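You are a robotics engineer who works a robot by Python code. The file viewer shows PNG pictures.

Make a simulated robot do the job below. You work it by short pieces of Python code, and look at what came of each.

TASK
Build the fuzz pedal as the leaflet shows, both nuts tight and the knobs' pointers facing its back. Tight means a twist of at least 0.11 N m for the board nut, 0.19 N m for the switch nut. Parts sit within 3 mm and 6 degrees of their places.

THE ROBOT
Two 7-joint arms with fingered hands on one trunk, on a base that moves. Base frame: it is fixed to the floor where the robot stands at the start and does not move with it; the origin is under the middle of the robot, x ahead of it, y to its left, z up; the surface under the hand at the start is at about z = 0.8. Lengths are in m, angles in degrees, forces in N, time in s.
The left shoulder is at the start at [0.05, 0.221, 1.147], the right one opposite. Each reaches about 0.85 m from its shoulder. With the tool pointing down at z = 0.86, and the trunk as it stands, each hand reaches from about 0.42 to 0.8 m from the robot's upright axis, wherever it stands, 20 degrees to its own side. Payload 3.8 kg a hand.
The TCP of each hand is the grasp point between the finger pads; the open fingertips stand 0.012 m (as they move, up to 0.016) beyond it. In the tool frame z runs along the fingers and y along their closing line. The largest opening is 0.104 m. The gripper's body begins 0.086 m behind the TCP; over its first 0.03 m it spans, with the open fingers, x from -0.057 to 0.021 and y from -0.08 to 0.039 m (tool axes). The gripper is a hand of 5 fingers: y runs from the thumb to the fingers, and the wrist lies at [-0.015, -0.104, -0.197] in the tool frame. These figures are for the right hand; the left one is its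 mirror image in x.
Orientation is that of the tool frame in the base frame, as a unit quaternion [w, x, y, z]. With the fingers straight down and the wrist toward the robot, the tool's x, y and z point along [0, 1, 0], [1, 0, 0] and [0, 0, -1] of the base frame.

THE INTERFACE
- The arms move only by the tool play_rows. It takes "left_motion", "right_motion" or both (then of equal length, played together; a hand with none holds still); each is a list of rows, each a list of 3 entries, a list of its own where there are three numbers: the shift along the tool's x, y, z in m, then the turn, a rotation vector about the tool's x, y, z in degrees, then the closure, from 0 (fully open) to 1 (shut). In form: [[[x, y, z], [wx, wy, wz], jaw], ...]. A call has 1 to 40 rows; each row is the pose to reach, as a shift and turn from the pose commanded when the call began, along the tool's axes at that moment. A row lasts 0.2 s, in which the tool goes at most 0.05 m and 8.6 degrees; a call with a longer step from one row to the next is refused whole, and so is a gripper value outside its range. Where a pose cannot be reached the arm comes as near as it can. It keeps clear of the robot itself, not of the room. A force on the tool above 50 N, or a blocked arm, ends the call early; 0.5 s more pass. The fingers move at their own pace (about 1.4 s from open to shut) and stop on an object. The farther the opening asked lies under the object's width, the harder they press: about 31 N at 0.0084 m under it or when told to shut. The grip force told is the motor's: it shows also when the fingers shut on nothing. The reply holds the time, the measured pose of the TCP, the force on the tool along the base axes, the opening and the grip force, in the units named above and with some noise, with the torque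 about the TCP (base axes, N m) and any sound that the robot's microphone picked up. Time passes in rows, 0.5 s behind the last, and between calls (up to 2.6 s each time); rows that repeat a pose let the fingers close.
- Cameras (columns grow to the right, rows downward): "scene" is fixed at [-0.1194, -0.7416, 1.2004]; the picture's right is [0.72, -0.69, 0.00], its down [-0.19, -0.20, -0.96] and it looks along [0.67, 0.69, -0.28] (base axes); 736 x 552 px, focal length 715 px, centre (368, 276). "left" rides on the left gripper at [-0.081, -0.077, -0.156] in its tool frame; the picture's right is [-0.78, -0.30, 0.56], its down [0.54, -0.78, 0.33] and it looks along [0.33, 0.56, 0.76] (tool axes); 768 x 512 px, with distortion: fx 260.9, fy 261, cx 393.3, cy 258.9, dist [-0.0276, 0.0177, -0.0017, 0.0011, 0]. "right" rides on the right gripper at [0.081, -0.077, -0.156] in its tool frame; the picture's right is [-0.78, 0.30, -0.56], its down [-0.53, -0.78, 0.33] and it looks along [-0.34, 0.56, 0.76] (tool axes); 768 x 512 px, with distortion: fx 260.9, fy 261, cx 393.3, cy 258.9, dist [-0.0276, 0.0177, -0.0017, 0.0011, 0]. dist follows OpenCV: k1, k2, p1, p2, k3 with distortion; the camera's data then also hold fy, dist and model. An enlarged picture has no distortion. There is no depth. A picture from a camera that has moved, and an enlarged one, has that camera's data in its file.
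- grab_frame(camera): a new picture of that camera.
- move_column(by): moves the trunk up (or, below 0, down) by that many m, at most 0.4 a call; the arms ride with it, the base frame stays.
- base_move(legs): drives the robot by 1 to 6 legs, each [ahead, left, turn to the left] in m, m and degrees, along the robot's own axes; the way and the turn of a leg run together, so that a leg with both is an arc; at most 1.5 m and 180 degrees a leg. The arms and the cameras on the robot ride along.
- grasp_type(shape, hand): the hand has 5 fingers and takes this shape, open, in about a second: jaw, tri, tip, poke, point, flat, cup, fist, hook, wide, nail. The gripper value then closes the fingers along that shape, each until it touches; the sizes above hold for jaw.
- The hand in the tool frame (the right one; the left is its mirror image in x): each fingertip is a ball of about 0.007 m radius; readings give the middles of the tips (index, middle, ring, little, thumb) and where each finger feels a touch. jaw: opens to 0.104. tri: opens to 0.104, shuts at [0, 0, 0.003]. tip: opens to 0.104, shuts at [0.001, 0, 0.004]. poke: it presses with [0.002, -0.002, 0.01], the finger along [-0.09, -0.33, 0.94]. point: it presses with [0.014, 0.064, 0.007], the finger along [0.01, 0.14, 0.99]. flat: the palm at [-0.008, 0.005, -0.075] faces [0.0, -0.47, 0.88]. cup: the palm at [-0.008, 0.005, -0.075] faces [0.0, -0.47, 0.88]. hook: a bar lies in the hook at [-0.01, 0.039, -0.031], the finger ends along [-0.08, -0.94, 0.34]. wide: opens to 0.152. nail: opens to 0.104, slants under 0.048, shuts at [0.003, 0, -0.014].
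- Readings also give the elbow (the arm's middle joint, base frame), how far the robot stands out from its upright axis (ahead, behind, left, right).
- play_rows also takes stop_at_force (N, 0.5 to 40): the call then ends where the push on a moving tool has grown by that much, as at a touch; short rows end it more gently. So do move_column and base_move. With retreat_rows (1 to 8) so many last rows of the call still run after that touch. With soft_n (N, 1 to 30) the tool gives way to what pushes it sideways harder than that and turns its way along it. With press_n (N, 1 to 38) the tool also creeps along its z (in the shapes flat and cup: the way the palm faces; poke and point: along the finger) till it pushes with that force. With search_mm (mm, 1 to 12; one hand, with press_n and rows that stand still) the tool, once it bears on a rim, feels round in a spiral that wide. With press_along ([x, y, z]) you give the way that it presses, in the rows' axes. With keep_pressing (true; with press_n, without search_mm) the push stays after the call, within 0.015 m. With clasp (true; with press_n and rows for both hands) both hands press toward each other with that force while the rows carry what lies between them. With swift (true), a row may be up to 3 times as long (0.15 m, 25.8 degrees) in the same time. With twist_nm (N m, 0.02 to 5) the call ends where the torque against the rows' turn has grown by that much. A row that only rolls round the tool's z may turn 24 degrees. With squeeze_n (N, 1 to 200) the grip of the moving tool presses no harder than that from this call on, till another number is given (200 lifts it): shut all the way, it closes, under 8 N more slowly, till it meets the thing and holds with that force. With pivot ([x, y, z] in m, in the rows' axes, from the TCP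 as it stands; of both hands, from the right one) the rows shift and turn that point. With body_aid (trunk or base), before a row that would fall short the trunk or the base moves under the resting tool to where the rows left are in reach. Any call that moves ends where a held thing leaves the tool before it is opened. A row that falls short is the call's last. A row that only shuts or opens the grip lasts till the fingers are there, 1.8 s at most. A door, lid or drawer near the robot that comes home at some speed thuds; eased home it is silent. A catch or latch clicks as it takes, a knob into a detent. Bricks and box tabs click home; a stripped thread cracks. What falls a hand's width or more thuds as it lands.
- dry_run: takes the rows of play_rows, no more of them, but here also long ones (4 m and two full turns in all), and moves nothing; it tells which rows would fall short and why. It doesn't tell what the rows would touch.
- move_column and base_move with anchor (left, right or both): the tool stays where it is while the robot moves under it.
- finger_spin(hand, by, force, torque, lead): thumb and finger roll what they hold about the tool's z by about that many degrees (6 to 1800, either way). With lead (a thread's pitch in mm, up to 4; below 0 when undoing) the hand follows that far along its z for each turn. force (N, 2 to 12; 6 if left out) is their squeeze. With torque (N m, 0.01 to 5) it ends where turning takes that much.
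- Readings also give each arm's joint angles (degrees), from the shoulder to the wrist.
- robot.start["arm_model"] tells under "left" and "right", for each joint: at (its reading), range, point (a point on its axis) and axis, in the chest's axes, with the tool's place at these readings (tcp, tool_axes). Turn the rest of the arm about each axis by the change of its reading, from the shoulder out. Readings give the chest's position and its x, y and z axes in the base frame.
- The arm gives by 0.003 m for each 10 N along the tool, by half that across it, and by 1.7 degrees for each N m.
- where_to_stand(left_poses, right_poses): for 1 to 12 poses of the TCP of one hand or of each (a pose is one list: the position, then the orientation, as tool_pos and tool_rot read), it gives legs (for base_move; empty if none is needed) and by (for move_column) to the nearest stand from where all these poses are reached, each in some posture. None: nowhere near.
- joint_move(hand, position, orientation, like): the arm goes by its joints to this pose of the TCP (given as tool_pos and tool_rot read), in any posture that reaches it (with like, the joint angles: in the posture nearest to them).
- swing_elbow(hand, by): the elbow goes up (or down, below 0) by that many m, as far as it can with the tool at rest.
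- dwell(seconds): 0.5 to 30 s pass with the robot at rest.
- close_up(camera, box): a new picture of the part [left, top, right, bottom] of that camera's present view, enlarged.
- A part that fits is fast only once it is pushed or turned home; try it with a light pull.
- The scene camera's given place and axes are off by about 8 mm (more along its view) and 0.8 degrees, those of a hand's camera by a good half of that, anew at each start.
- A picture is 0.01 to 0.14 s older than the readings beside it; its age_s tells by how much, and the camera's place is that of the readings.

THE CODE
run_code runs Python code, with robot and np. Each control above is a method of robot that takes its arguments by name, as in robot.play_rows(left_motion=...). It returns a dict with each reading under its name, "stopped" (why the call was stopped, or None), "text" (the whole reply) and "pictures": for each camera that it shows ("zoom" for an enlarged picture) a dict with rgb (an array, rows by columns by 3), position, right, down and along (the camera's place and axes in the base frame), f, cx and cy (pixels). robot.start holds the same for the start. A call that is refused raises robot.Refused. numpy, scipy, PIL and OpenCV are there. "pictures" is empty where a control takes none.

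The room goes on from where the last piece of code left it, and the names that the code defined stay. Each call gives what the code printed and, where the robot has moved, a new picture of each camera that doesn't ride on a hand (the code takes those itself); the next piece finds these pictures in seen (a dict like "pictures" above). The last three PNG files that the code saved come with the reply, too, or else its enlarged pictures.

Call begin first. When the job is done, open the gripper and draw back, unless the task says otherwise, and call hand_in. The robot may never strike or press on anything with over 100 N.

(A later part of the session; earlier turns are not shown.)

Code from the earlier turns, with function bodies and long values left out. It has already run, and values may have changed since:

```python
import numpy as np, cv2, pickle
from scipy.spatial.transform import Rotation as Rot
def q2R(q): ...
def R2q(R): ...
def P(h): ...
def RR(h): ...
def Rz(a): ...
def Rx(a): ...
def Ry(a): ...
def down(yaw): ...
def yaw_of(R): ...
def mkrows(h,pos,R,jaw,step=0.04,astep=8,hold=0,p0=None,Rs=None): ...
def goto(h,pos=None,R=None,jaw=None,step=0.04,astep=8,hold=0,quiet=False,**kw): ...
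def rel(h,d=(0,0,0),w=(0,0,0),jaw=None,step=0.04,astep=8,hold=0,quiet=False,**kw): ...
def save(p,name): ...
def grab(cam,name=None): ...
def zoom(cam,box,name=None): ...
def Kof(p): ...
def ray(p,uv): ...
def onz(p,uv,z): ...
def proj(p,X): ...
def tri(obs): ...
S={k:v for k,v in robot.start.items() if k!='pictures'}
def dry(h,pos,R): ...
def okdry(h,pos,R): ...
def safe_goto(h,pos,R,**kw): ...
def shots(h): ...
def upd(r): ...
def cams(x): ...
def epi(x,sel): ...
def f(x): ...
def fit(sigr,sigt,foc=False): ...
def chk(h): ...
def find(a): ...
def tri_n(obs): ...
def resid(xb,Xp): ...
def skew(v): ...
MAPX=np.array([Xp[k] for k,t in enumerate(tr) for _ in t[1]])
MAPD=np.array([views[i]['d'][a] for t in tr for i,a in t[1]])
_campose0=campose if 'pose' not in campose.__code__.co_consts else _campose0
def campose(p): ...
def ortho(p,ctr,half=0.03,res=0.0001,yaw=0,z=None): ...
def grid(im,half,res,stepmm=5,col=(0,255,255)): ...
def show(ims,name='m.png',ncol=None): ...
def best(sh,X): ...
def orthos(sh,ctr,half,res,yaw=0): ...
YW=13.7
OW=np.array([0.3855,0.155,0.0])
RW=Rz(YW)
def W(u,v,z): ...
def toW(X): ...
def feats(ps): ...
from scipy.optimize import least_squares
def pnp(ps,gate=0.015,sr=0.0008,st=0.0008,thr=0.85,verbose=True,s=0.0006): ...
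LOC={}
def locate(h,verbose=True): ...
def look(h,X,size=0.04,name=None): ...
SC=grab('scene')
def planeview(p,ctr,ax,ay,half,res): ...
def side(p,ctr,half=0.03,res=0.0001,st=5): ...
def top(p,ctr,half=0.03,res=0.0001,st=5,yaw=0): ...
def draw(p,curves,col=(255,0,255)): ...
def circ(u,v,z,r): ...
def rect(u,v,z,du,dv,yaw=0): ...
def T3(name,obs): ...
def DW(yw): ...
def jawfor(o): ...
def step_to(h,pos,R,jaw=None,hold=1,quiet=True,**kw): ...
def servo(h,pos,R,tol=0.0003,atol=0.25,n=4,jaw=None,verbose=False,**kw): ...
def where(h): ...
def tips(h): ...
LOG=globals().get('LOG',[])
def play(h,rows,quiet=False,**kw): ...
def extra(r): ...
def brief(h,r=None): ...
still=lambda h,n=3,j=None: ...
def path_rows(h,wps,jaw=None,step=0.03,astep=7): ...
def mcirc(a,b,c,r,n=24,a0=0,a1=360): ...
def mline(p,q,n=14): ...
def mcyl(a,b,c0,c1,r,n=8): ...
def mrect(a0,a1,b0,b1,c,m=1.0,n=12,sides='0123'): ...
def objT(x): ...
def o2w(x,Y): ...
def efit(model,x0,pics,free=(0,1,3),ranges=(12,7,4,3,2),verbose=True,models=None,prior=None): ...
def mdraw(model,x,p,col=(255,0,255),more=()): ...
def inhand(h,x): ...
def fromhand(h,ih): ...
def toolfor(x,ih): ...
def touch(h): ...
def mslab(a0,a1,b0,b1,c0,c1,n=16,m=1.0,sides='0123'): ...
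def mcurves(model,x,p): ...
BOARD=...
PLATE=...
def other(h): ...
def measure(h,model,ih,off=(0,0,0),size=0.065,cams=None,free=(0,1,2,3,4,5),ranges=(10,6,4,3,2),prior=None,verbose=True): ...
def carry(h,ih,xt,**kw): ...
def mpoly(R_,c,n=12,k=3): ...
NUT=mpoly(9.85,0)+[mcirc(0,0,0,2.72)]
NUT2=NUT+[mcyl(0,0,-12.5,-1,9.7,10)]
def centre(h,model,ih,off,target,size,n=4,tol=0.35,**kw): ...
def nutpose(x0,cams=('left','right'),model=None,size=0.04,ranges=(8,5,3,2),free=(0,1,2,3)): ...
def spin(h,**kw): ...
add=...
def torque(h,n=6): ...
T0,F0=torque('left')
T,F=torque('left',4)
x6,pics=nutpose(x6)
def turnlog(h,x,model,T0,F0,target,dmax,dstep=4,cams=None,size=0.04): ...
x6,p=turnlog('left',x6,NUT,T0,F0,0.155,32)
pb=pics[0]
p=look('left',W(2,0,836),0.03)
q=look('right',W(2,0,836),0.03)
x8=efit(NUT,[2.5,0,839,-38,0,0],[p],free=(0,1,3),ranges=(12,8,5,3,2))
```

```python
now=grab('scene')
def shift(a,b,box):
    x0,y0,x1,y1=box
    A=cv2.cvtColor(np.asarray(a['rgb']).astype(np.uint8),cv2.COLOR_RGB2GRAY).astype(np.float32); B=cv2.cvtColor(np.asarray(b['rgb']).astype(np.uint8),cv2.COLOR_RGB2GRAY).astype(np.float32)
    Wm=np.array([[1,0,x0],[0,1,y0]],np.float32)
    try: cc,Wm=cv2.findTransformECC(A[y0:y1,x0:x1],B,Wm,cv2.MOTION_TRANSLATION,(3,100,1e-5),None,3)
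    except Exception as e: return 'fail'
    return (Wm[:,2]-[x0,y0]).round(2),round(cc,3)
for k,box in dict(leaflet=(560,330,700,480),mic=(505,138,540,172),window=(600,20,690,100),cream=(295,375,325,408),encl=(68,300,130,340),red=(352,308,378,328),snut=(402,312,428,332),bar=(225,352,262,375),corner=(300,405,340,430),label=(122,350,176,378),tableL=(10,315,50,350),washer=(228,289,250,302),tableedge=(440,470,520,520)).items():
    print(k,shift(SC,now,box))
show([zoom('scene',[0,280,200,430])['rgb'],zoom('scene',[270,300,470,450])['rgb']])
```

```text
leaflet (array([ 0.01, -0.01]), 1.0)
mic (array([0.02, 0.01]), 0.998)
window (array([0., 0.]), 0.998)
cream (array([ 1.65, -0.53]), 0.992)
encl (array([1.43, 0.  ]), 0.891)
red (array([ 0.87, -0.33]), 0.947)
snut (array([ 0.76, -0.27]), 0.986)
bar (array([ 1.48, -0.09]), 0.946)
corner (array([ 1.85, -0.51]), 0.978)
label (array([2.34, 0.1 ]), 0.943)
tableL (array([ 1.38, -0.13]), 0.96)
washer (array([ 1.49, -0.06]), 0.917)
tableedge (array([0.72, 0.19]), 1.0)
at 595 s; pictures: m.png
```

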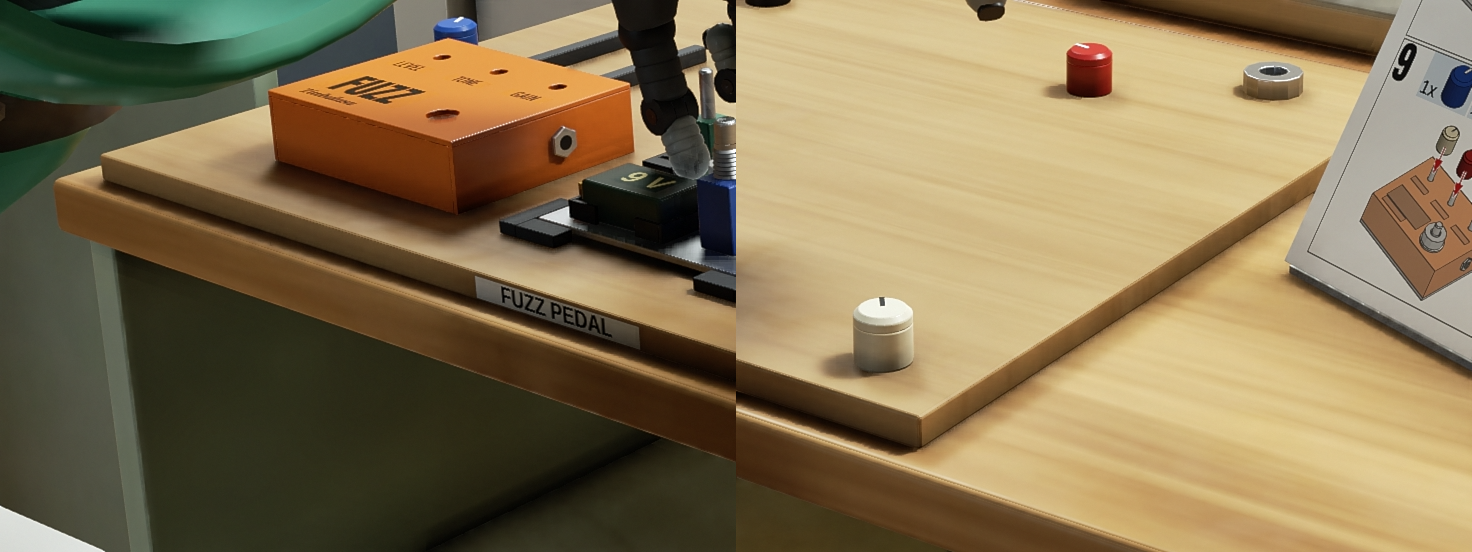

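```python
import ast
def parse(t):
    d={}
    for l in t.split('\n'):
        if ': ' in l:
            k,v=l.split(': ',1)
            try: d[k]=ast.literal_eval(v)
            except Exception: d[k]=v
    return d
for h,rows,kw,t in LOG[-12:]:
    d=parse(t); print(d['t'],toW(d['left_tool_pos']).round(1),'%.1f'%(yaw_of(q2R(d['left_tool_rot']))-YW),np.degrees(RW.T@q2R(d['left_tool_rot'])[:,2])[:2].round(1),d['left_joint angles'],d['left_fingertips'][0],d['left_fingertips'][4],d.get("left joints allow a turn about the tool's z of"))
show([np.zeros((8,8,3),np.uint8)])
```

```text
560.4 [  2.1   0.1 838.4] -68.5 [ 0.  -0.3] [84.6, 48.0, -85.1, 119.0, 75.6, -52.6, 2.6] [-0.0012, 0.019, 0.0039] [-0.0001, -0.0197, 0.0032] [180.0, -150.0]
565.4 [  2.7   0.5 838.3] -68.4 [ 0.  -0.3] [84.6, 48.0, -85.0, 118.9, 75.6, -52.5, 2.6] [-0.0022, 0.015, 0.0035] [-0.0012, -0.0141, 0.0033] [180.0, -150.0]
568.2 [  2.4   1.4 839. ] -72.4 [ 0.4 -0.2] [84.5, 47.8, -84.7, 117.5, 79.3, -52.4, -3.8] [-0.0022, 0.015, 0.0035] [-0.0016, -0.0146, 0.003] [180.0, -150.0]
570.9 [  2.5   1.3 839. ] -76.2 [0.1 0. ] [84.6, 47.1, -84.4, 115.9, 83.1, -53.2, -9.9] [-0.0022, 0.015, 0.0035] [-0.0035, -0.0139, 0.0032] [170.0, -160.0]
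573.8 [  0.7  -0.3 839. ] -80.3 [-0.  -0.3] [84.2, 46.6, -83.7, 114.3, 87.2, -53.9, -16.3] [-0.0013, 0.0136, 0.0024] [-0.001, -0.0134, 0.003] [170.0, -160.0]
576.9 [  0.9  -0.1 839.2] -84.5 [ 0.2 -0.6] [83.9, 45.9, -83.1, 112.8, 90.4, -55.0, -22.4] [-0.0004, 0.0137, 0.0038] [-0.0017, -0.0144, 0.003] [160.0, -170.0]
579.8 [  0.3   0.3 838.8] -88.1 [-0.  -0.3] [83.7, 45.1, -82.7, 111.2, 93.3, -56.6, -27.6] [-0.0002, 0.0138, 0.0033] [-0.0018, -0.0131, 0.0027] [160.0, -170.0]
582.7 [ -0.5   1.4 838.6] -92.1 [ 0.2 -0.5] [83.4, 44.4, -82.0, 109.7, 96.0, -58.2, -33.1] [-0.0017, 0.0137, 0.0038] [-0.0014, -0.0129, 0.0027] [160.0, -170.0]
585.6 [ -0.6   1.3 838.6] -96.2 [ 0.1 -0.2] [83.2, 43.1, -81.4, 107.6, 98.7, -60.5, -38.5] [-0.0011, 0.0138, 0.0025] [-0.0015, -0.0129, 0.0032] [150.0, -180.0]
588.5 [ -0.7   1.3 838.6] -99.9 [ 0.1 -0.5] [84.3, 42.4, -82.3, 106.2, 101.6, -61.6, -43.1] [-0.0011, 0.0138, 0.0025] [-0.0015, -0.0129, 0.0032] [150.0, -180.0]
593.3 [ -1.9   0.1 838.5] -100.3 [-0.1 -0.4] [84.2, 42.5, -82.2, 106.4, 101.9, -61.8, -43.4] [-0.0021, 0.0177, 0.003] [0.0006, -0.0175, 0.0023] [150.0, -180.0]
594.8 [  1.   -0.7 838.6] -88.5 [ 0.  -0.7] [84.2, 45.2, -83.0, 111.0, 94.2, -56.4, -28.6] [0.0, 0.0189, 0.0048] [0.0002, -0.0202, 0.0012] [160.0, -170.0]
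at 595 s; pictures: m.png
```

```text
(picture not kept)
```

```python
add=r'''
def tray_update(shs,apply=True):
    global MAPX
    Wm=toW(MAPX); on=(Wm[:,0]>-86)&(Wm[:,0]<280)&(abs(Wm[:,1])<287)&(Wm[:,2]>806)&(Wm[:,2]<880)
    data=[]
    for sh in shs:
        ps=sh[1:]; c,Rc=_campose0(ps[0]); n,d=feats(ps)
        Y=(MAPX-c)@Rc; ok=np.where(Y[:,2]>0.05)[0]; m=Y[ok,:2]/Y[ok,2:]; sim=d@MAPD[ok].T; gate=0.03
        sim[(abs(n[:,None,0]-m[None,:,0])>gate*(1+abs(n[:,None,0])))|(abs(n[:,None,1]-m[None,:,1])>gate*(1+abs(n[:,None,1])))]=0
        k=sim.argmax(1); g=sim.max(1)>0.87; nn=np.c_[n[g],np.ones(g.sum())]; nn/=np.linalg.norm(nn,axis=1,keepdims=True)
        data.append((c,Rc,nn,ok[k[g]]))
    def mv(x):
        X=MAPX.copy(); X[on]=(X[on]-OW)@Rz(np.degrees(x[2])).T+OW+RW@[x[0],x[1],0]; return X
    def res(x):
        X=mv(x); out=[]
        for i,(c,Rc,nn,ix) in enumerate(data):
            y=x[3+6*i:9+6*i]; Y=(X[ix]-(c+Rc@y[3:]))@(Rc@Rot.from_rotvec(y[:3]).as_matrix()); out.append(Y/np.linalg.norm(Y,axis=1,keepdims=True)-nn)
        return np.vstack(out)
    x=np.zeros(3+6*len(data))
    for ss in [0.01,0.005,0.002,0.001,0.0006]:
        for it in range(4):
            w=1/(1+(res(x)**2).sum(1)/ss**2)/(2*ss)
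            x=least_squares(lambda x:np.r_[(res(x)*w[:,None]).ravel(),x[3:]/0.0008],x,x_scale=1e-3,max_nfev=3).x
    e=np.linalg.norm(res(x),axis=1); o=np.concatenate([on[d[3]] for d in data])
    print('tray shift',(x[:2]*1000).round(2),'turn %.3f'%np.degrees(x[2]),'inliers on/off',((e<0.0012)&o).sum(),((e<0.0012)&~o).sum())
    if apply: MAPX=mv(x)
    return x[:3]
'''
exec(add); open('lib.py','a').write(add)
r=rel('left',[0,0,0.07],step=0.012,hold=1,quiet=True)
shs=[shots('left'),shots('right')]
safe_goto('left',W(70,100,935),DW(-30),hold=2,quiet=True); shs.append(shots('left'))
tx=tray_update(shs)
locate('left'); locate('right')
p=look('left',W(10,0,828),0.085); q=look('right',W(10,0,828),0.075)
x7=efit(BOARD,[4.5,-1,825.1,0,0,0],[p,q],free=(0,1,2,3)); xp=efit(PLATE[:1]+PLATE[4:],[1.5,-1,817.45,0,0,0],[p,q],free=(0,1,3),ranges=(7,5,3,2))
p2=look('left',W(4,0,832),0.03); q2=look('right',W(4,0,832),0.03)
x6=efit(NUT2,[4,-0.8,838.6,-46,0,0],[p2,q2],free=(0,1,2,3))
show([mdraw(BOARD+[],x7,p,more=[o2w(xp,c) for c in mcurves(PLATE[:1]+PLATE[4:],xp,p)]),mdraw(NUT2,x6,q2)])
```

```text
tray shift [ 1.91 -0.82] turn 0.123 inliers on/off 129 737
  pnp 321 near 97 of 517 rot [ 0.01 -0.08 -0.01] shift [ 0.64 -0.68 -0.24] sd [0.09 0.16 0.12]
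  tool W [ 71.65 100.72 934.86] yawW -30.02 tilt [-0.04 -0.05]  reading W [ 70.5 100.7 936.1]
  pnp 188 near 38 of 436 rot [ 0.   -0.03 -0.09] shift [-1.08 -0.99 -0.27] sd [0.17 0.22 0.2 ]
  tool W [  24.06 -235.21  926.62] yawW 39.90 tilt [0.2 0. ]  reading W [  24.2 -235.9  924.8]
  fit [  4.7   -1.54 825.4    0.04   0.     0.  ] n 316 inl 0.74 med 0.52
  fit [  1.08  -1.14 817.45   0.42   0.     0.  ] n 113 inl 0.68 med 0.48
  fit [  4.35  -1.2  838.92 -46.13   0.     0.  ] n 151 inl 0.66 med 0.76
at 599 s; pictures: scene, m.png
```

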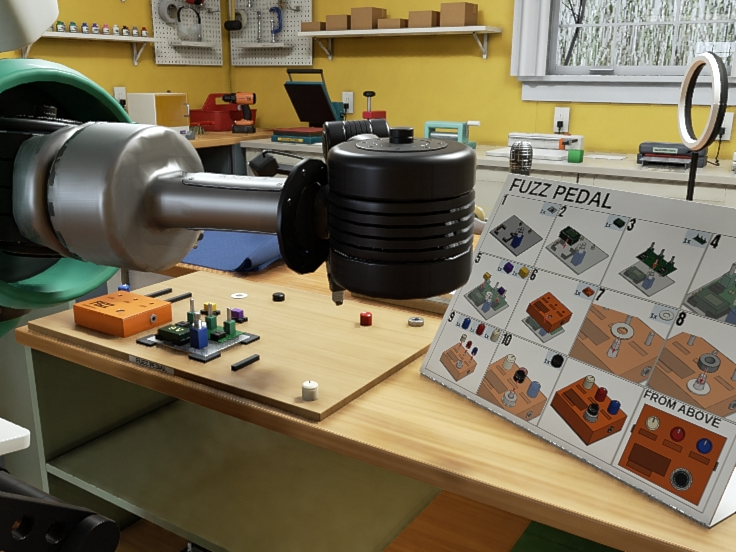

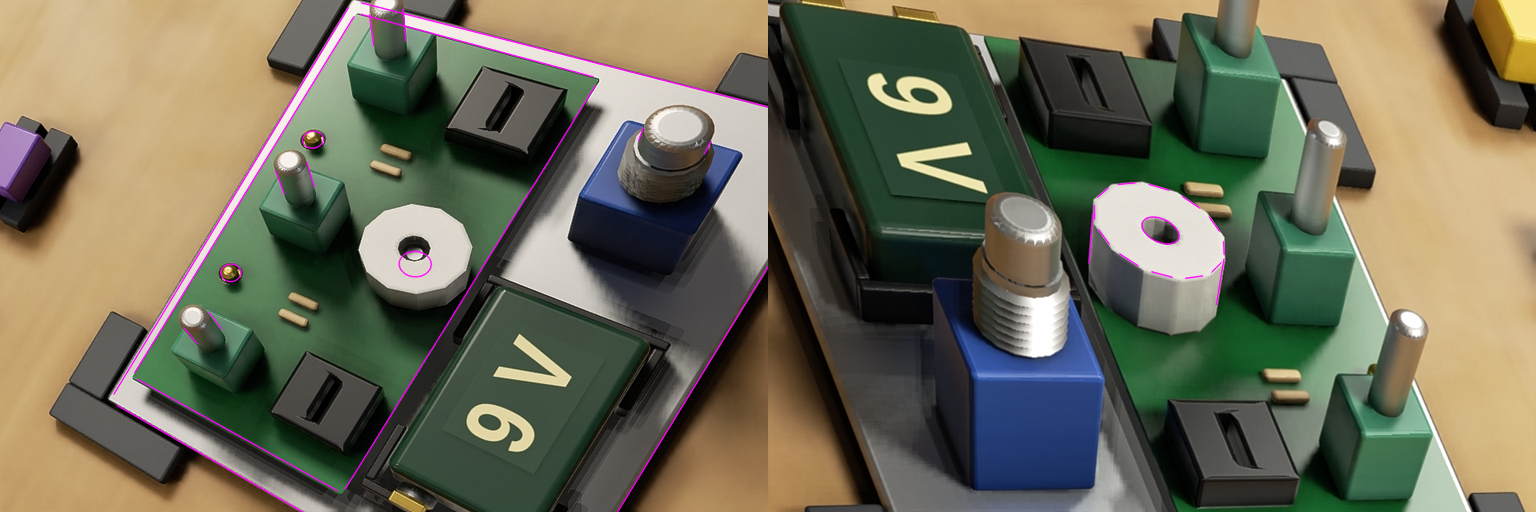

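```python
NU,NV=4.3,-1.15
safe_goto('left',W(NU,NV,900),DW(-76),jaw=jawfor(25),quiet=True); locate('left',verbose=False)
step_to('left',W(NU,NV,870),DW(-76),hold=1)
servo('left',W(NU,NV,852),DW(-76),tol=0.0006,atol=0.7,n=2)
r=step_to('left',W(NU,NV,838.6),DW(-76),step=0.003,stop_at_force=2.5,hold=1)
servo('left',W(NU+0.5,NV+0.3,838.6),DW(-76),tol=0.0006,atol=0.7,n=2,stop_at_force=3); tips('left')
T0,F0=torque('left'); print('zero',T0.round(3),F0.round(2))
r=rel('left',jaw=0.95,hold=2,squeeze_n=200); touch('left')
T,F=torque('left',3); print((T-T0).round(3),(F-F0).round(2))
locate('left',verbose=False); tips('left'); pb=look('left',W(NU,NV,836),0.03)
show([pb['rgb']])
```

```text
l W [  4.84  -1.08 852.03] yawW -76.01 tilt [-0.14 -0.05] read [  3.8  -2.2 852.7] F [-0.6  0.4 -0.2] open 0.0256 grip 0.0
l W [  4.99  -0.85 838.48] yawW -76.00 tilt [-0.03 -0.13] read [  4.4  -0.6 838.2] F [ 0.4  0.  -0.2] open 0.0256 grip 0.0
  index [  9.6 -19.2 833.7] middle [ 12.6   5.2 885.8] thumb [  0.1  19.3 834.9] mid [  4.8   0.1 834.3] {}
zero [-0.01  -0.011  0.012] [-0.01 -0.01 -0.  ]
l t 610.2 readW [  4.9  -0.1 839.5] yawW -76.0 F [ 0.1  0.3 -0. ] T [0.03, 0.0, 0.02] open 0.0113 grip 23.8
  touch [[-0.0014, 0.0109, 0.0043], None, None, None, [0.0003, -0.0086, 0.0027]]
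[-0.02   0.015 -0.028] [ 0.19  0.46 -0.02]
  index [  8.6 -15.8 834.3] middle [ 13.9   2.9 897. ] thumb [  1.7  13.1 835.7] mid [  5.2  -1.4 835. ] {'left_touch': [[0.0001, 0.0103, 0.0043], None, None, None, [0.0013, -0.0094, 0.0027]]}
at 612 s; pictures: scene, m.png
```

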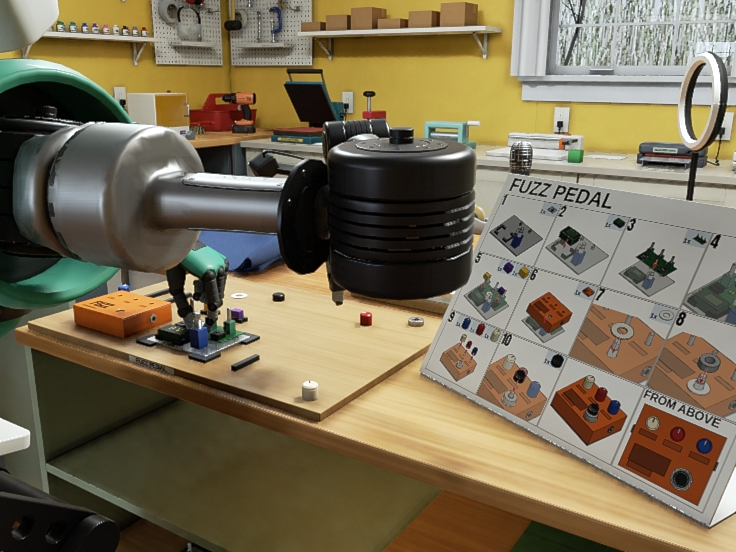

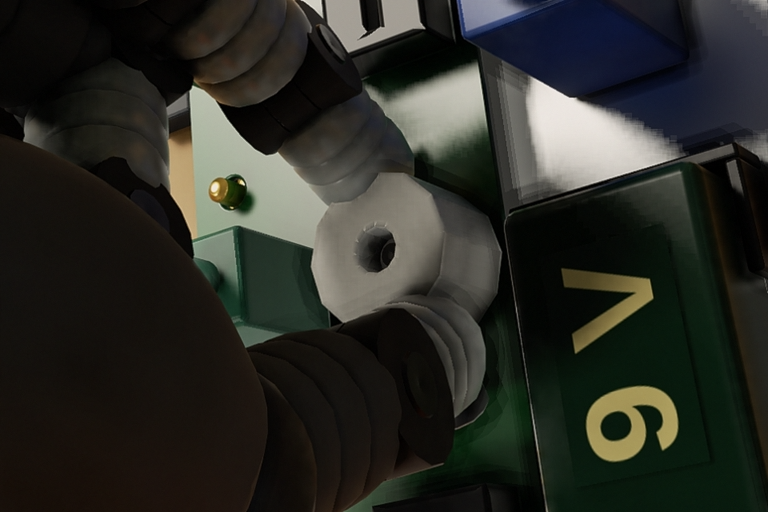

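```python
r=rel('left',RW@[0.0015,0,0],[0,0,-30],astep=2,twist_nm=0.17); touch('left')
print(r['left_ft_torque'],r['left_fingertips'][0],r['left_fingertips'][4])
for i in range(3):
    T,F=torque('left',2); print((T-T0).round(3),(F-F0).round(2),S['left_gripper_force'],S['left_opening'])
locate('left',verbose=False); tips('left'); p=look('left',W(NU,NV,836),0.03); where('left')
show([top(pb,W(NU,NV,839),0.02,0.00007,0),top(p,W(NU,NV,839),0.02,0.00007,0)])
```

```text
l t 616.3 readW [  4.5  -0.1 839.9] yawW -105.9 F [ 1.2 -0.1 -0.2] T [-0.03, -0.02, 0.14] open 0.0123 grip 26.0
  touch [[-0.0011, 0.0095, 0.004], None, None, None, [-0.0006, -0.0085, 0.0034]]
[-0.03, -0.02, 0.14] [-0.0001, 0.0154, 0.0039] [-0.0018, -0.0135, 0.0025]
[0.004 0.008 0.118] [ 0.05 -0.22  0.17] 26.3 0.0123
[-0.028 -0.016  0.113] [-0.35 -0.21 -0.27] 26.3 0.0123
[0.006 0.017 0.148] [-0.48 -0.16 -0.06] 26.5 0.0123
  index [  1.3 -15.9 835.2] middle [ 15.2  -2.4 897.9] thumb [  7.5  12.4 836.6] mid [  4.4  -1.8 835.9] {'left_touch': [[-0.0004, 0.01, 0.0042], None, None, None, [0.0002, -0.0088, 0.0036]]}
l W [  5.55  -1.1  839.09] yawW -105.75 tilt [-0.17  0.01] read [  4.9  -0.1 839.8] F [-0.5 -0.2 -0.1] open 0.0123 grip 26.5
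at 619 s; pictures: scene, m.png
```

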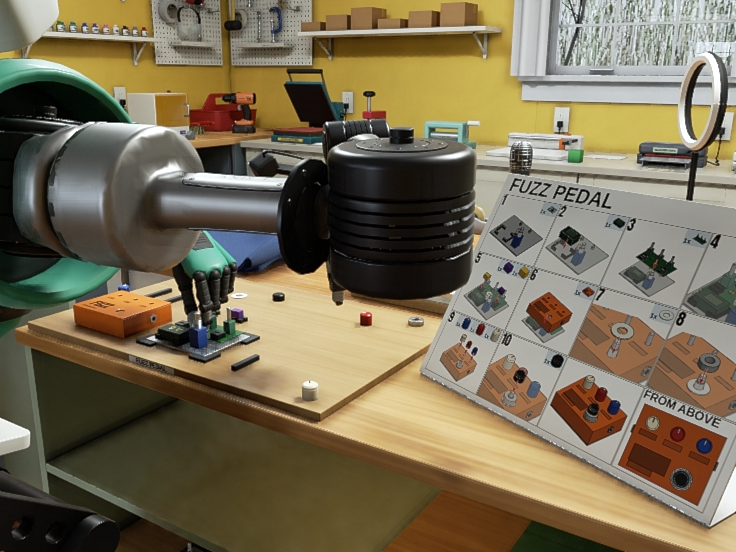

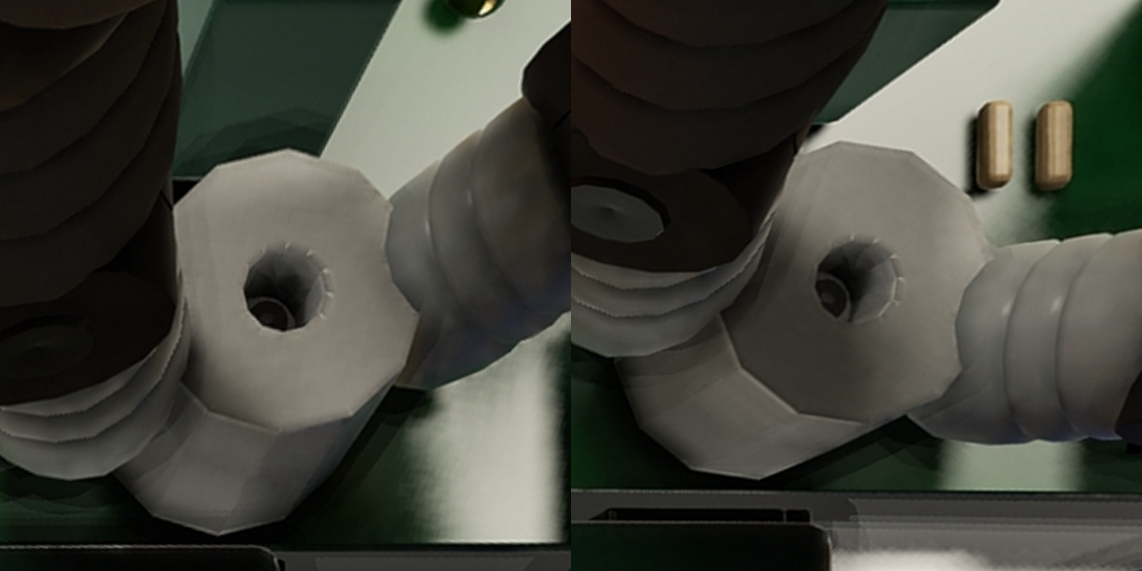

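```python
r=rel('left',w=[0,0,6],astep=3,quiet=True)
r=rel('left',RW@[-0.0005,0,0],jaw=jawfor(23),hold=1,quiet=True)
r=rel('left',RW@[-0.0012,0,0],[0,0,30],astep=4,hold=1); touch('left')
servo('left',W(NU+0.8,NV+0.3,838.6),DW(-69),tol=0.0006,atol=0.8,n=2,stop_at_force=3); tips('left')
T0,F0=torque('left',10); print('zero',T0.round(3),F0.round(2))
r=rel('left',jaw=0.97,hold=2,squeeze_n=200); touch('left')
locate('left',verbose=False); pb=look('left',W(NU,NV,836),0.03)
r=rel('left',RW@[0.0012,0,0],[0,0,-28],astep=2,twist_nm=0.18); touch('left')
for i in range(3):
    T,F=torque('left',4); print((T-T0).round(3),(F-F0).round(2),S['left_gripper_force'],S['left_opening'])
locate('left',verbose=False); tips('left'); p=look('left',W(NU,NV,836),0.03); where('left')
show([top(pb,W(NU,NV,839),0.02,0.00007,0),top(p,W(NU,NV,839),0.02,0.00007,0)])
```

```text
l t 624.0 readW [  3.   -0.6 840.1] yawW -70.0 F [ 0.8 -0.1  0.5] T [0.02, 0.0, 0.02] open 0.0223 grip 0.0
  touch None
l W [  5.16  -0.49 838.4 ] yawW -68.95 tilt [-0.3   0.42] read [  4.9  -0.6 838.8] F [-0.1 -0.1 -0.8] open 0.0223 grip 0.0
  index [ 11.6 -17.7 834.2] middle [ 12.7   6.4 886.8] thumb [ -1.1  16.8 836. ] mid [  5.2  -0.4 835.1] {}
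zero [ 0.001  0.002 -0.005] [-0.04  0.07  0.08]
l t 631.1 readW [  5.   -0.3 838.4] yawW -68.9 F [ 0.2 -0.1  0.2] T [-0.03, -0.02, -0.03] open 0.0121 grip 31.0
  touch [[0.0, 0.0109, 0.0036], None, None, None, [0.0006, -0.0083, 0.003]]
l t 636.3 readW [  5.4  -0.6 838.8] yawW -96.4 F [-1.4  2.4  0. ] T [-0.03, -0.05, 0.2] open 0.0128 grip 31.0
   > stopped in row 15 (left hand): the torque grew by the amount asked; the commanded pose is now the measured one
  touch [[-0.0006, 0.0107, 0.0039], None, None, None, [0.0013, -0.0099, 0.0013]]
[-0.031 -0.005  0.205] [-0.46  1.97 -0.11] 31.0 0.0126
[-0.036  0.004  0.17 ] [-0.38  1.64 -0.2 ] 30.6 0.0125
[-0.017 -0.003  0.16 ] [-0.54  1.37  0.03] 31.5 0.0125
  index [  2.1 -14.  834.3] middle [ 12.9   1.5 896.1] thumb [  6.6  12.3 837.2] mid [  4.4  -0.8 835.8] {'left_touch': [[-0.0005, 0.0109, 0.0042], None, None, None, [0.0008, -0.0093, 0.0025]]}
l W [  5.17  -0.39 838.25] yawW -96.39 tilt [0.17 0.26] read [  5.4  -0.7 838.9] F [-0.7  1.4  0.1] open 0.0125 grip 31.5
at 642 s; pictures: scene, m.png
```

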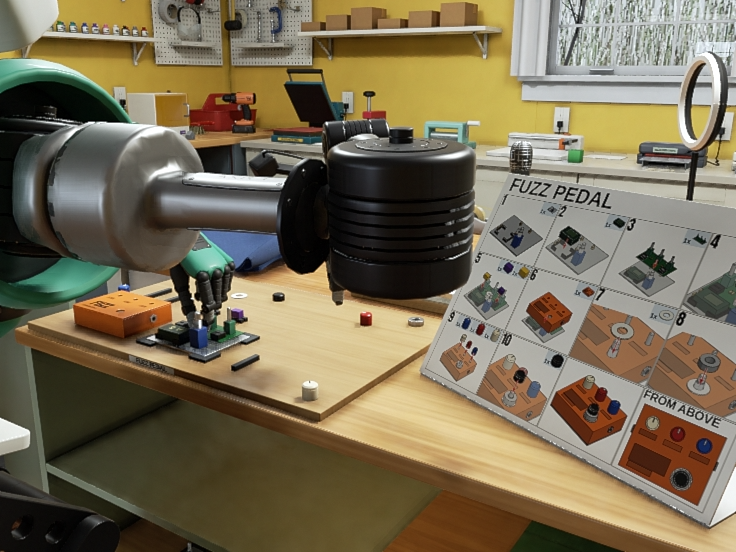

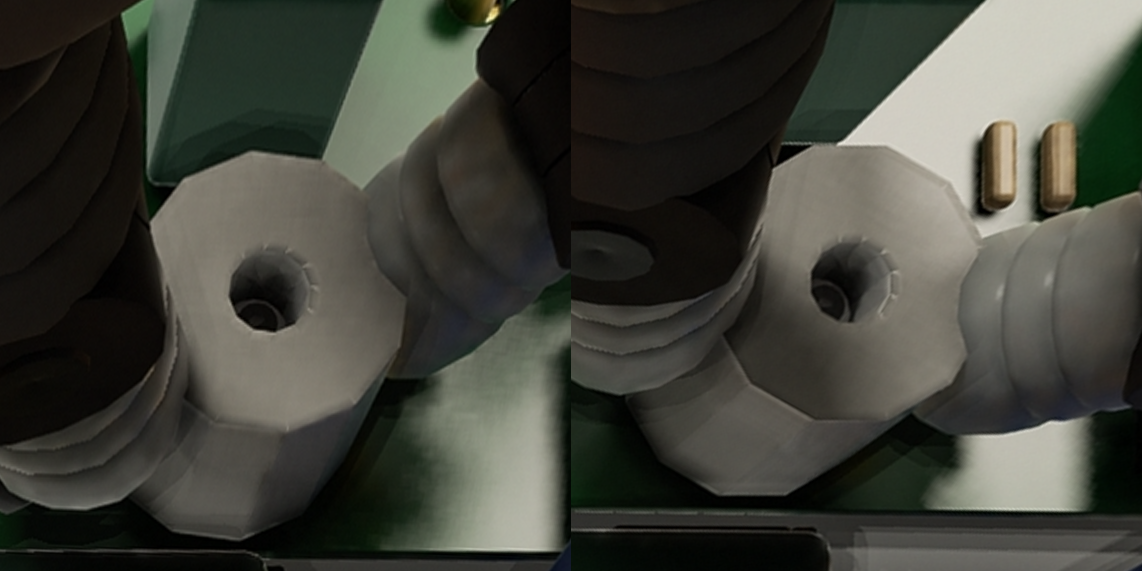

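```python
r=rel('left',jaw=jawfor(23),hold=2); touch('left')
r=rel('left',[0,0,0.07],step=0.012,quiet=True)
safe_goto('left',W(150,110,915),DW(-10),hold=2,quiet=True)
locate('left'); locate('right'); print(toW(LOC['left']['pose'][0]))
K1=look('left',W(98,45,830),0.055); K2=look('right',W(98,45,830),0.055); K3=look('scene',W(98,45,828),0.04)
p=look('left',W(10,0,828),0.075); q=look('right',W(10,0,828),0.075)
x7=efit(BOARD[1:],x7,[p,q],free=(0,1,2,3)); xp=efit(PLATE[:1]+PLATE[4:],xp,[p,q],free=(0,1,3),ranges=(7,5,3,2))
BT=p
show([K1['rgb'],K2['rgb'],K3['rgb']],'z1.png',ncol=2)
show([top(p,o2w(x7,[0,36.5,8]),0.012,0.00005,2),top(p,o2w(x7,[0,-36.5,8]),0.012,0.00005,2),top(q,o2w(x7,[0,-36.5,8]),0.012,0.00005,2)])
```

```text
l t 644.1 readW [  4.3  -1.7 840.1] yawW -96.7 F [-0.1  0.4 -0.3] T [0.03, 0.01, 0.0] open 0.0239 grip 0.1
  touch None
  pnp 285 near 41 of 462 rot [ 0.01 -0.1   0.02] shift [-0.35 -0.05  0.69] sd [0.13 0.16 0.19]
  tool W [150.07 109.75 914.95] yawW -9.80 tilt [-0.4   0.08]  reading W [149.  109.3 915.3]
  pnp 191 near 41 of 430 rot [-0.02  0.   -0.04] shift [-0.1  -1.35 -0.28] sd [0.17 0.23 0.21]
  tool W [  23.99 -236.01  926.84] yawW 39.84 tilt [ 0.31 -0.07]  reading W [  25.1 -236.6  925.2]
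[  62.0952   40.1853 1073.0674]
  fit [  5.16  -0.88 824.9   -0.37   0.     0.  ] n 252 inl 0.85 med 0.46
  fit [  1.66  -0.52 817.45  -0.45   0.     0.  ] n 75 inl 0.85 med 0.26
at 648 s; pictures: scene, z1.png, m.png
```

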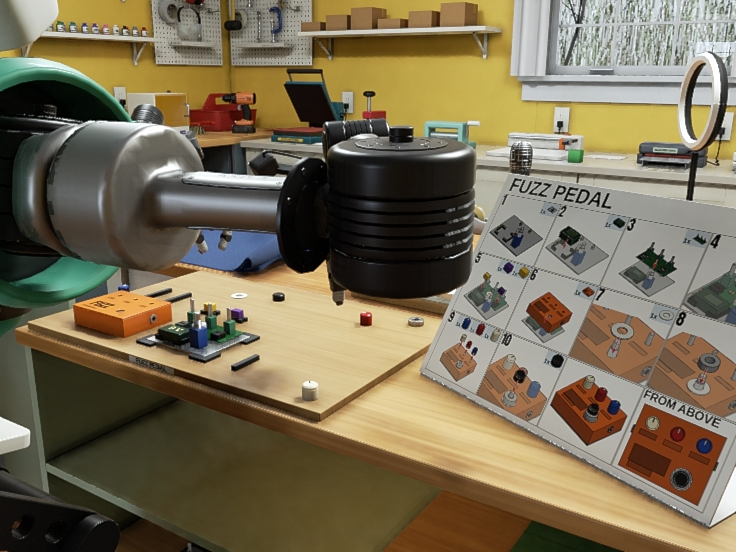

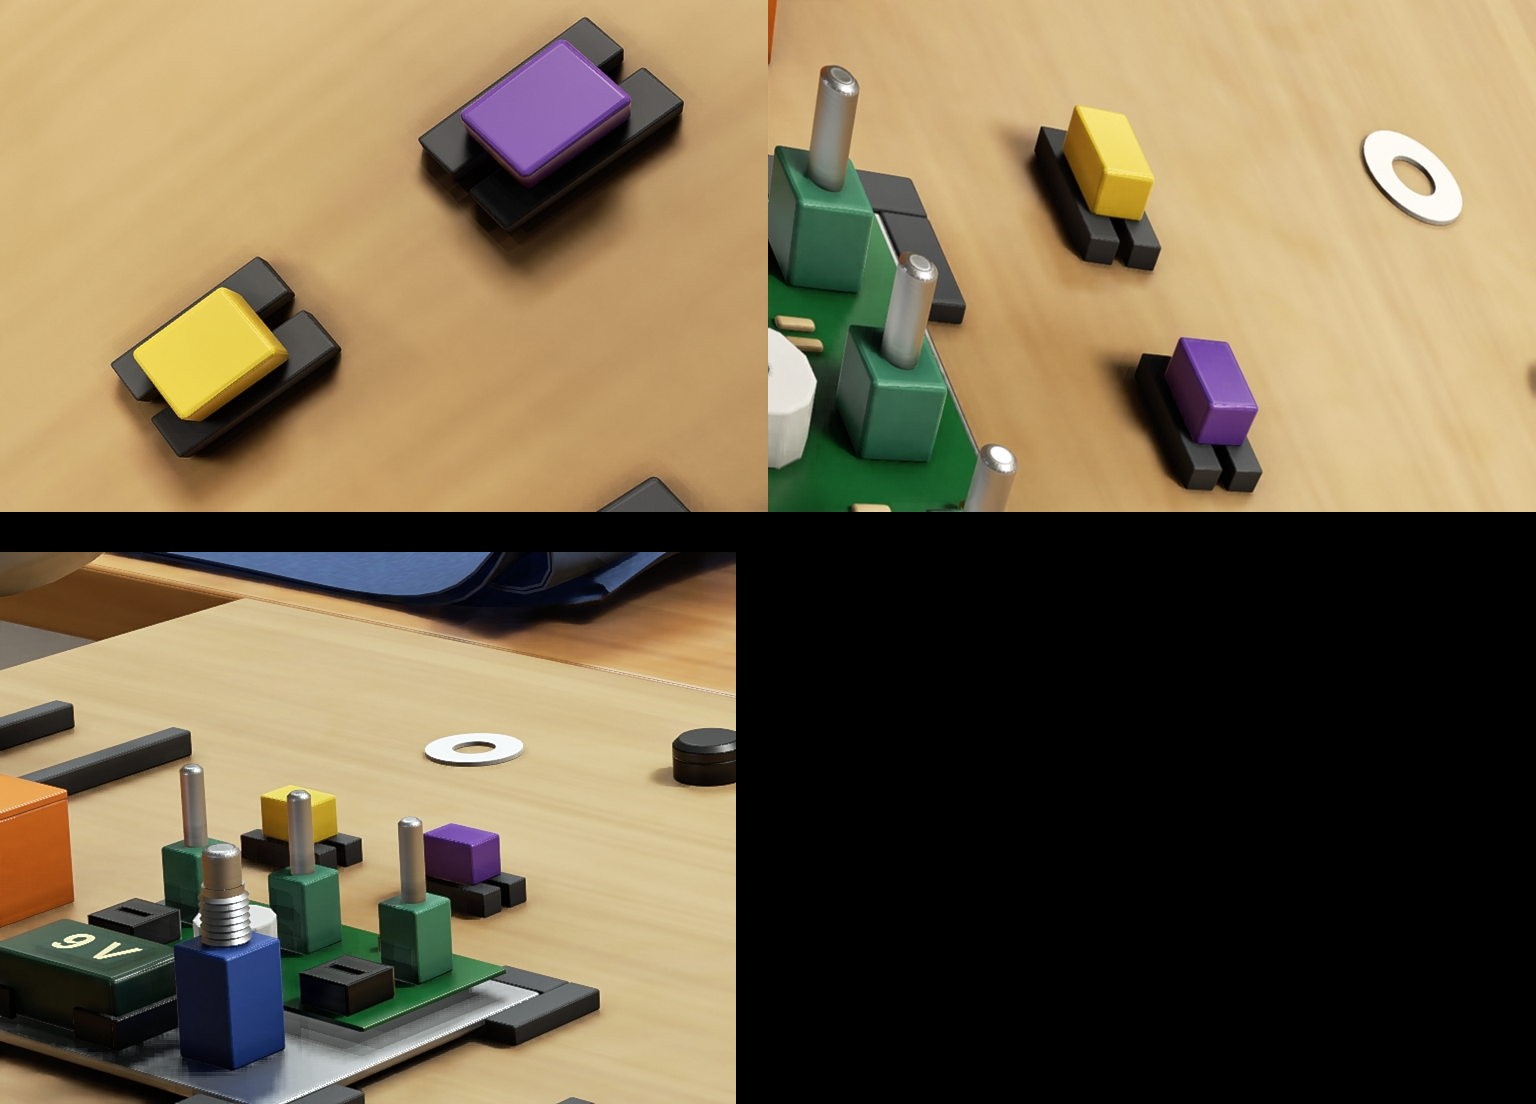

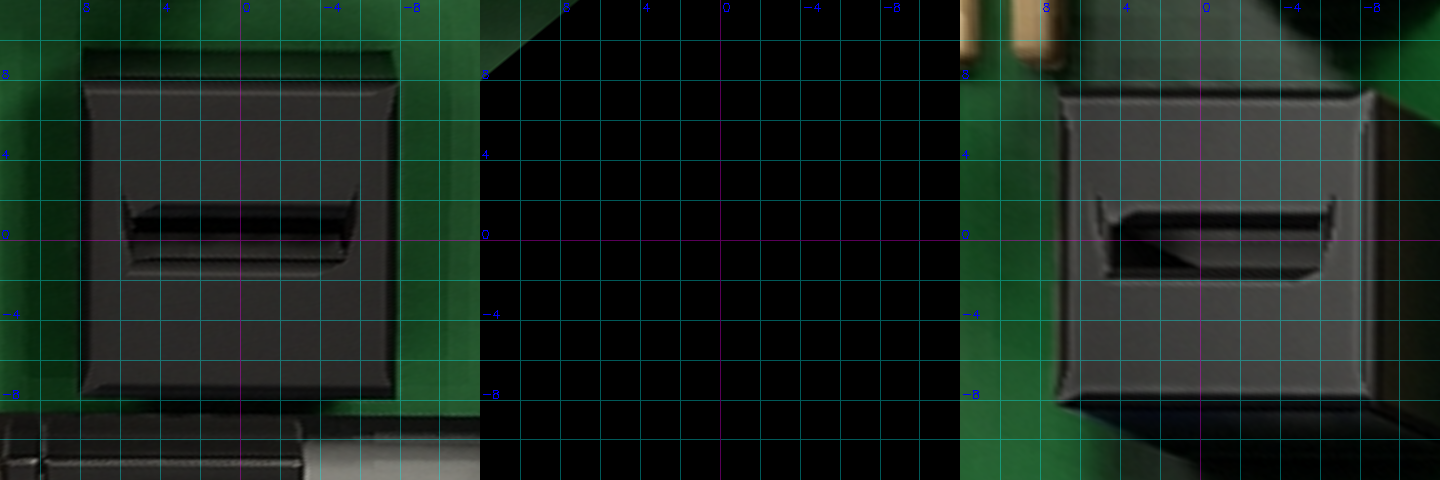

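```python
for k,a,b in [('p1',(630,100),(440,403)),('p2',(524,177),(414,339)),('p3',(461,116),(458,341)),('p4',(567,39),(489,405)),('y1',(277,349),(336,172)),('y2',(183,419),(308,107)),('y3',(133,354),(353,111)),('y4',(220,289),(386,177))]:
    T3(k,[(K1,a),(K2,b)])
show([top(K1,W(100,15,833),0.018,0.00008,2),top(K1,W(100,75,833),0.018,0.00008,2),side(K3,W(100,15,826),0.018,0.00008,2)])
```

```text
p1 [ 95.34   6.18 831.07] [0.46, 0.46]
p2 [ 95.73  23.01 830.61] [0.15, 0.15]
p3 [106.46  23.32 831.01] [0.24, 0.24]
p4 [106.17   5.8  832.17] [0.32, 0.32]
y1 [ 95.47  65.46 830.7 ] [0.43, 0.43]
y2 [ 95.48  82.89 830.53] [0.01, 0.01]
y3 [106.16  83.15 831.42] [0.54, 0.54]
y4 [106.76  66.2  831.19] [0.13, 0.13]
at 648 s; pictures: m.png
```

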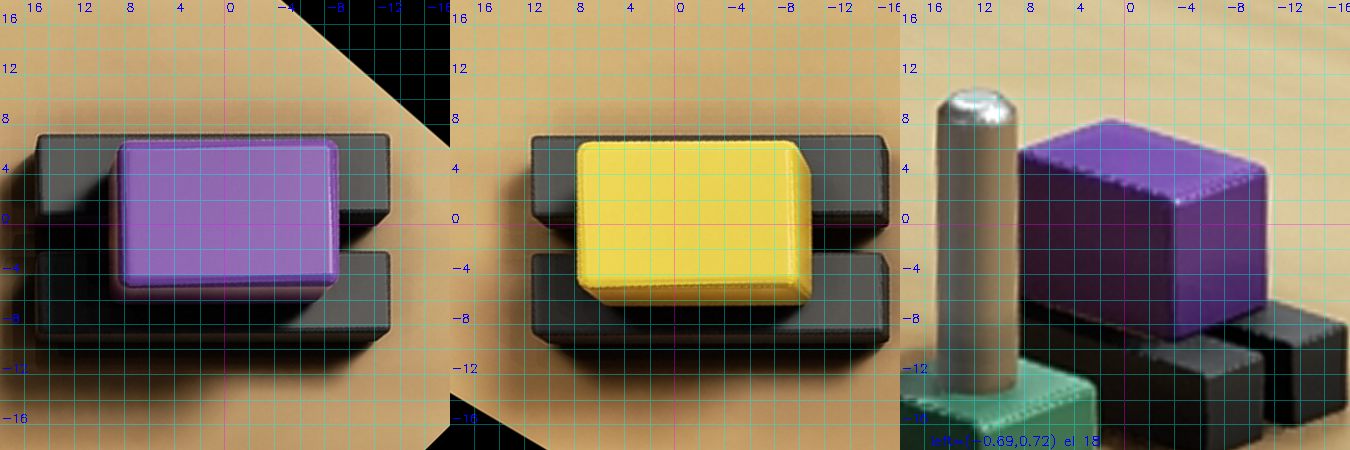

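```python
add=r'''
_mc0=mcurves if '_mc0' not in mcurves.__code__.co_names else _mc0
def mbox(a0,a1,b0,b1,c0,c1,n=8,m=1.3): return ('box',(a0,a1,b0,b1,c0,c1,n,m))
def mcurves(model,x,p):
    out=_mc0([m for m in model if m[0]!='box'],x,p)
    o,R=objT(x); c=R.T@(campose(p)[0]-o)*1000
    for k,d in model:
        if k!='box': continue
        a0,a1,b0,b1,c0,c1,n,m=d
        out+=_mc0([mslab(a0,a1,b0,b1,c0,c1,n,m)],x,p)
        for a,na in ((a1,c[0]>a1),(a0,c[0]<a0)):
            for b,nb in ((b1,c[1]>b1),(b0,c[1]<b0)):
                if na!=nb: out.append(np.linspace([a,b,c0+m],[a,b,c1-m],n))
    return out
def approach(h,model,x,gp,dyaw,opening,size=0.035,up=(60,25),free=(0,1,2,3),tol=0.0006,cams=None):
    """bring the open pinch to the object's point gp, checking the object on the way"""
    G=o2w(x,gp); r=safe_goto(h,G+[0,0,up[0]/1000],DW(x[3]+dyaw),jaw=jawfor(opening),quiet=True); assert r and not r['stopped']
    locate(h,verbose=False); step_to(h,G+[0,0,up[1]/1000],DW(x[3]+dyaw),step=0.02,hold=2)
    pics=[]
    for c in cams or [h,other(h)]:
        if c!='scene': locate(c,verbose=False)
        pics.append(look(c,o2w(x,(0,0,-3)),size))
    x1=efit(model,x,pics,free=free,ranges=(10,6,4,3,2))
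    if np.linalg.norm(x1[:3]-x[:3])>2: print('OBJECT DIFFERS'); return x1,pics,False
    G=o2w(x1,gp); r=step_to(h,G+[0,0,0.001],DW(x1[3]+dyaw),step=0.005,stop_at_force=3,hold=1)
    if not r['stopped']: servo(h,G,DW(x1[3]+dyaw),tol=tol,atol=0.8,n=3,stop_at_force=3)
    else: locate(h)
    p=look(h,o2w(x1,(0,0,-3)),size); x2=efit(model,x1,[p],free=[f for f in free if f!=2],ranges=(10,6,4,3,2)); tips(h)
    return x2,[p]+pics[1:],(np.linalg.norm(x2[:3]-x1[:3])<1.2 and not r['stopped'])
'''
exec(add); open('lib.py','a').write(add)
CAP=[mbox(-5.75,5.75,-8.65,8.65,-11.2,-0.3)]
xy=efit(CAP,[101,74.4,831.2,0,0,0],[K1,K2],free=(0,1,2,3),ranges=(6,4,3,2)); xpu=efit(CAP,[101,14.6,831.2,-1,0,0],[K1,K2],free=(0,1,2,3),ranges=(6,4,3,2))
xc,pics,ok=approach('left',CAP,xy,(0,0,-0.2),-90,27); print(ok)
show([mdraw(CAP,xc,pics[0]),mdraw(CAP,xc,pics[1])])
```

```text
fit [100.92  74.06 831.29   0.07   0.     0.  ] n 80 inl 0.82 med 0.29
  fit [101.15  14.75 830.88   0.17   0.     0.  ] n 92 inl 0.84 med 0.46
  fit [100.9   74.52 830.95  -0.05   0.     0.  ] n 95 inl 0.87 med 0.43
l W [100.94  74.41 831.22] yawW -90.01 tilt [-0.05  0.09] read [ 99.6  74.6 830.6] F [ 0.  -1.1 -0.2] open 0.026 grip 0.0
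  fit [101.11  74.18 830.95   0.88   0.     0.  ] n 40 inl 0.75 med 0.33
  index [100.9  55.  827.2] middle [109.9  78.4 877.7] thumb [100.7  95.8 827.9] mid [100.8  75.4 827.5] {}
True
at 655 s; pictures: scene, m.png
```

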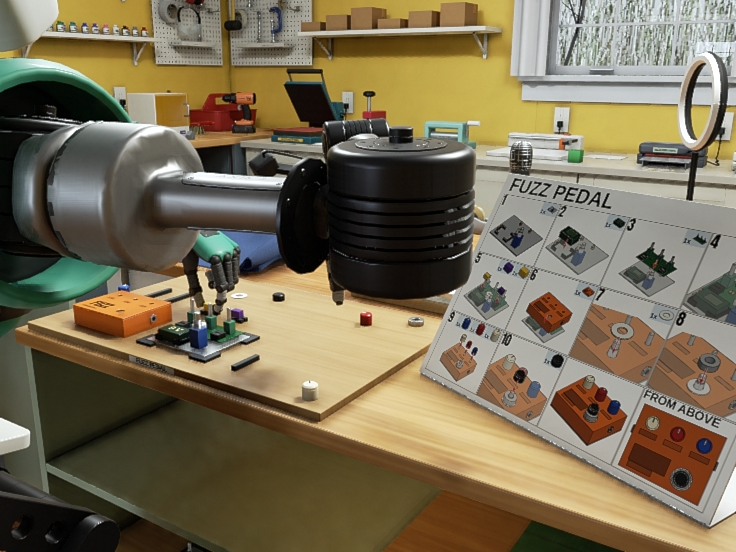

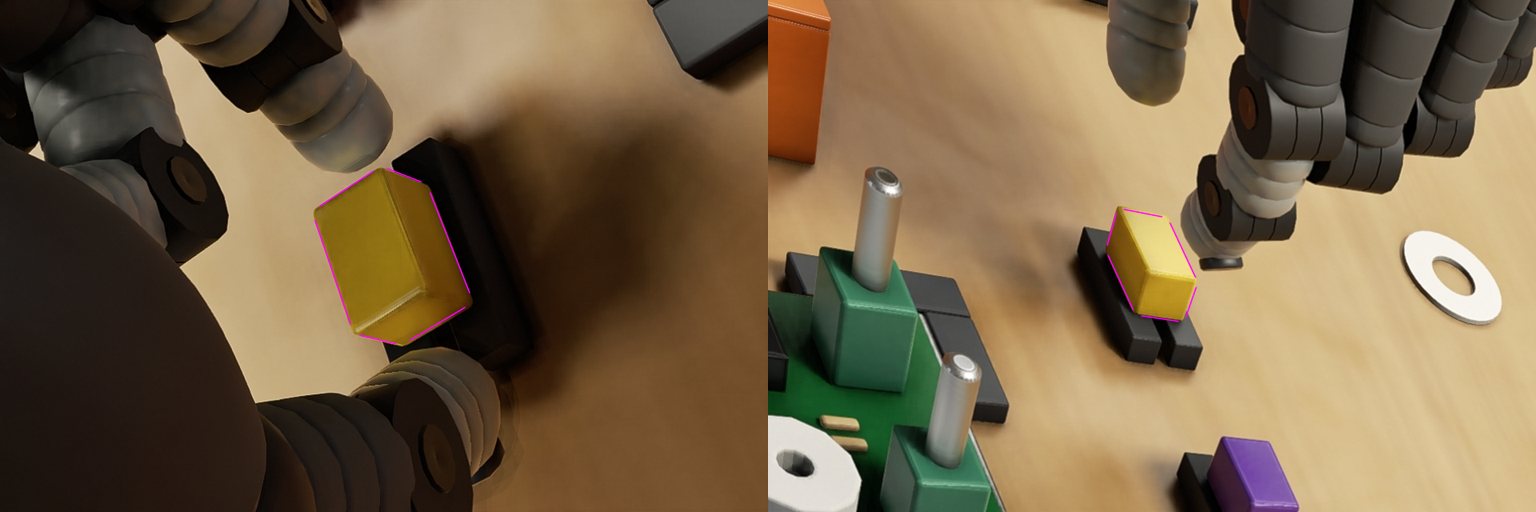

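```python
def grip(h,model,x,jaw,sq,lo,hi,lift=0.025,size=0.035,prior=(9,9,9,9,4,4),cams=None):
    r=rel(h,jaw=jaw,hold=3,squeeze_n=sq); locate(h,verbose=False); tips(h)
    if r['stopped'] or not lo<S[h+'_opening']*1000<hi: print('BAD GRIP'); return x,None,[look(h,o2w(x,(0,0,0)),size)]
    p=look(h,o2w(x,(0,0,-3)),size); x=efit(model,x,[p],free=(0,1,3),ranges=(12,6,4,3,2)); ih=inhand(h,x); print('  in hand',ih[0]*1000)
    r=rel(h,[0,0,lift],step=0.004,hold=3); touch(h)
    x,ih,pics=measure(h,model,ih,(0,0,-3),size=size,prior=prior,cams=cams); print('  in hand',ih[0]*1000)
    return x,ih,pics
xc,ih,pics=grip('left',CAP,xc,0.93,9,10,19,lift=0.03)
s=look('scene',o2w(xc,(0,0,-8)),0.03)
show([mdraw(CAP,xc,p) for p in pics]+[side(s,o2w(xc,(0,0,-11.5)),0.016,0.00006,2)],ncol=2)
```

```text
l t 657.1 readW [ 99.6  74.7 830.6] yawW -90.0 F [ 0.  -0.   0.1] T [-0.06, -0.03, 0.01] open 0.0146 grip 8.1
  index [ 99.7  62.7 828. ] middle [109.9  76.7 886.8] thumb [100.7  90.9 828.4] mid [100.2  76.8 828.2] {'left_touch': [[-0.0009, 0.0072, 0.0041], None, None, None, [0.0006, -0.0101, 0.0025]]}
  fit [101.12  75.75 830.95  -0.62   0.     0.  ] n 31 inl 0.65 med 0.32
  in hand [ 0.1087 -1.2662  0.4122]
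l t 659.4 readW [100.7  75.4 860.7] yawW -90.0 F [ 0.1 -0.  -0.2] T [-0.01, -0.04, -0.02] open 0.0146 grip 9.0
  touch [[-0.0011, 0.0082, 0.0045], None, None, None, [-0.0002, -0.0097, 0.0026]]
  fit [100.33  76.86 861.47  -0.62   0.16  -0.04] n 80 inl 0.85 med 0.28
  in hand [-0.3861 -1.8853 -0.4967]
at 659 s; pictures: scene, m.png
```

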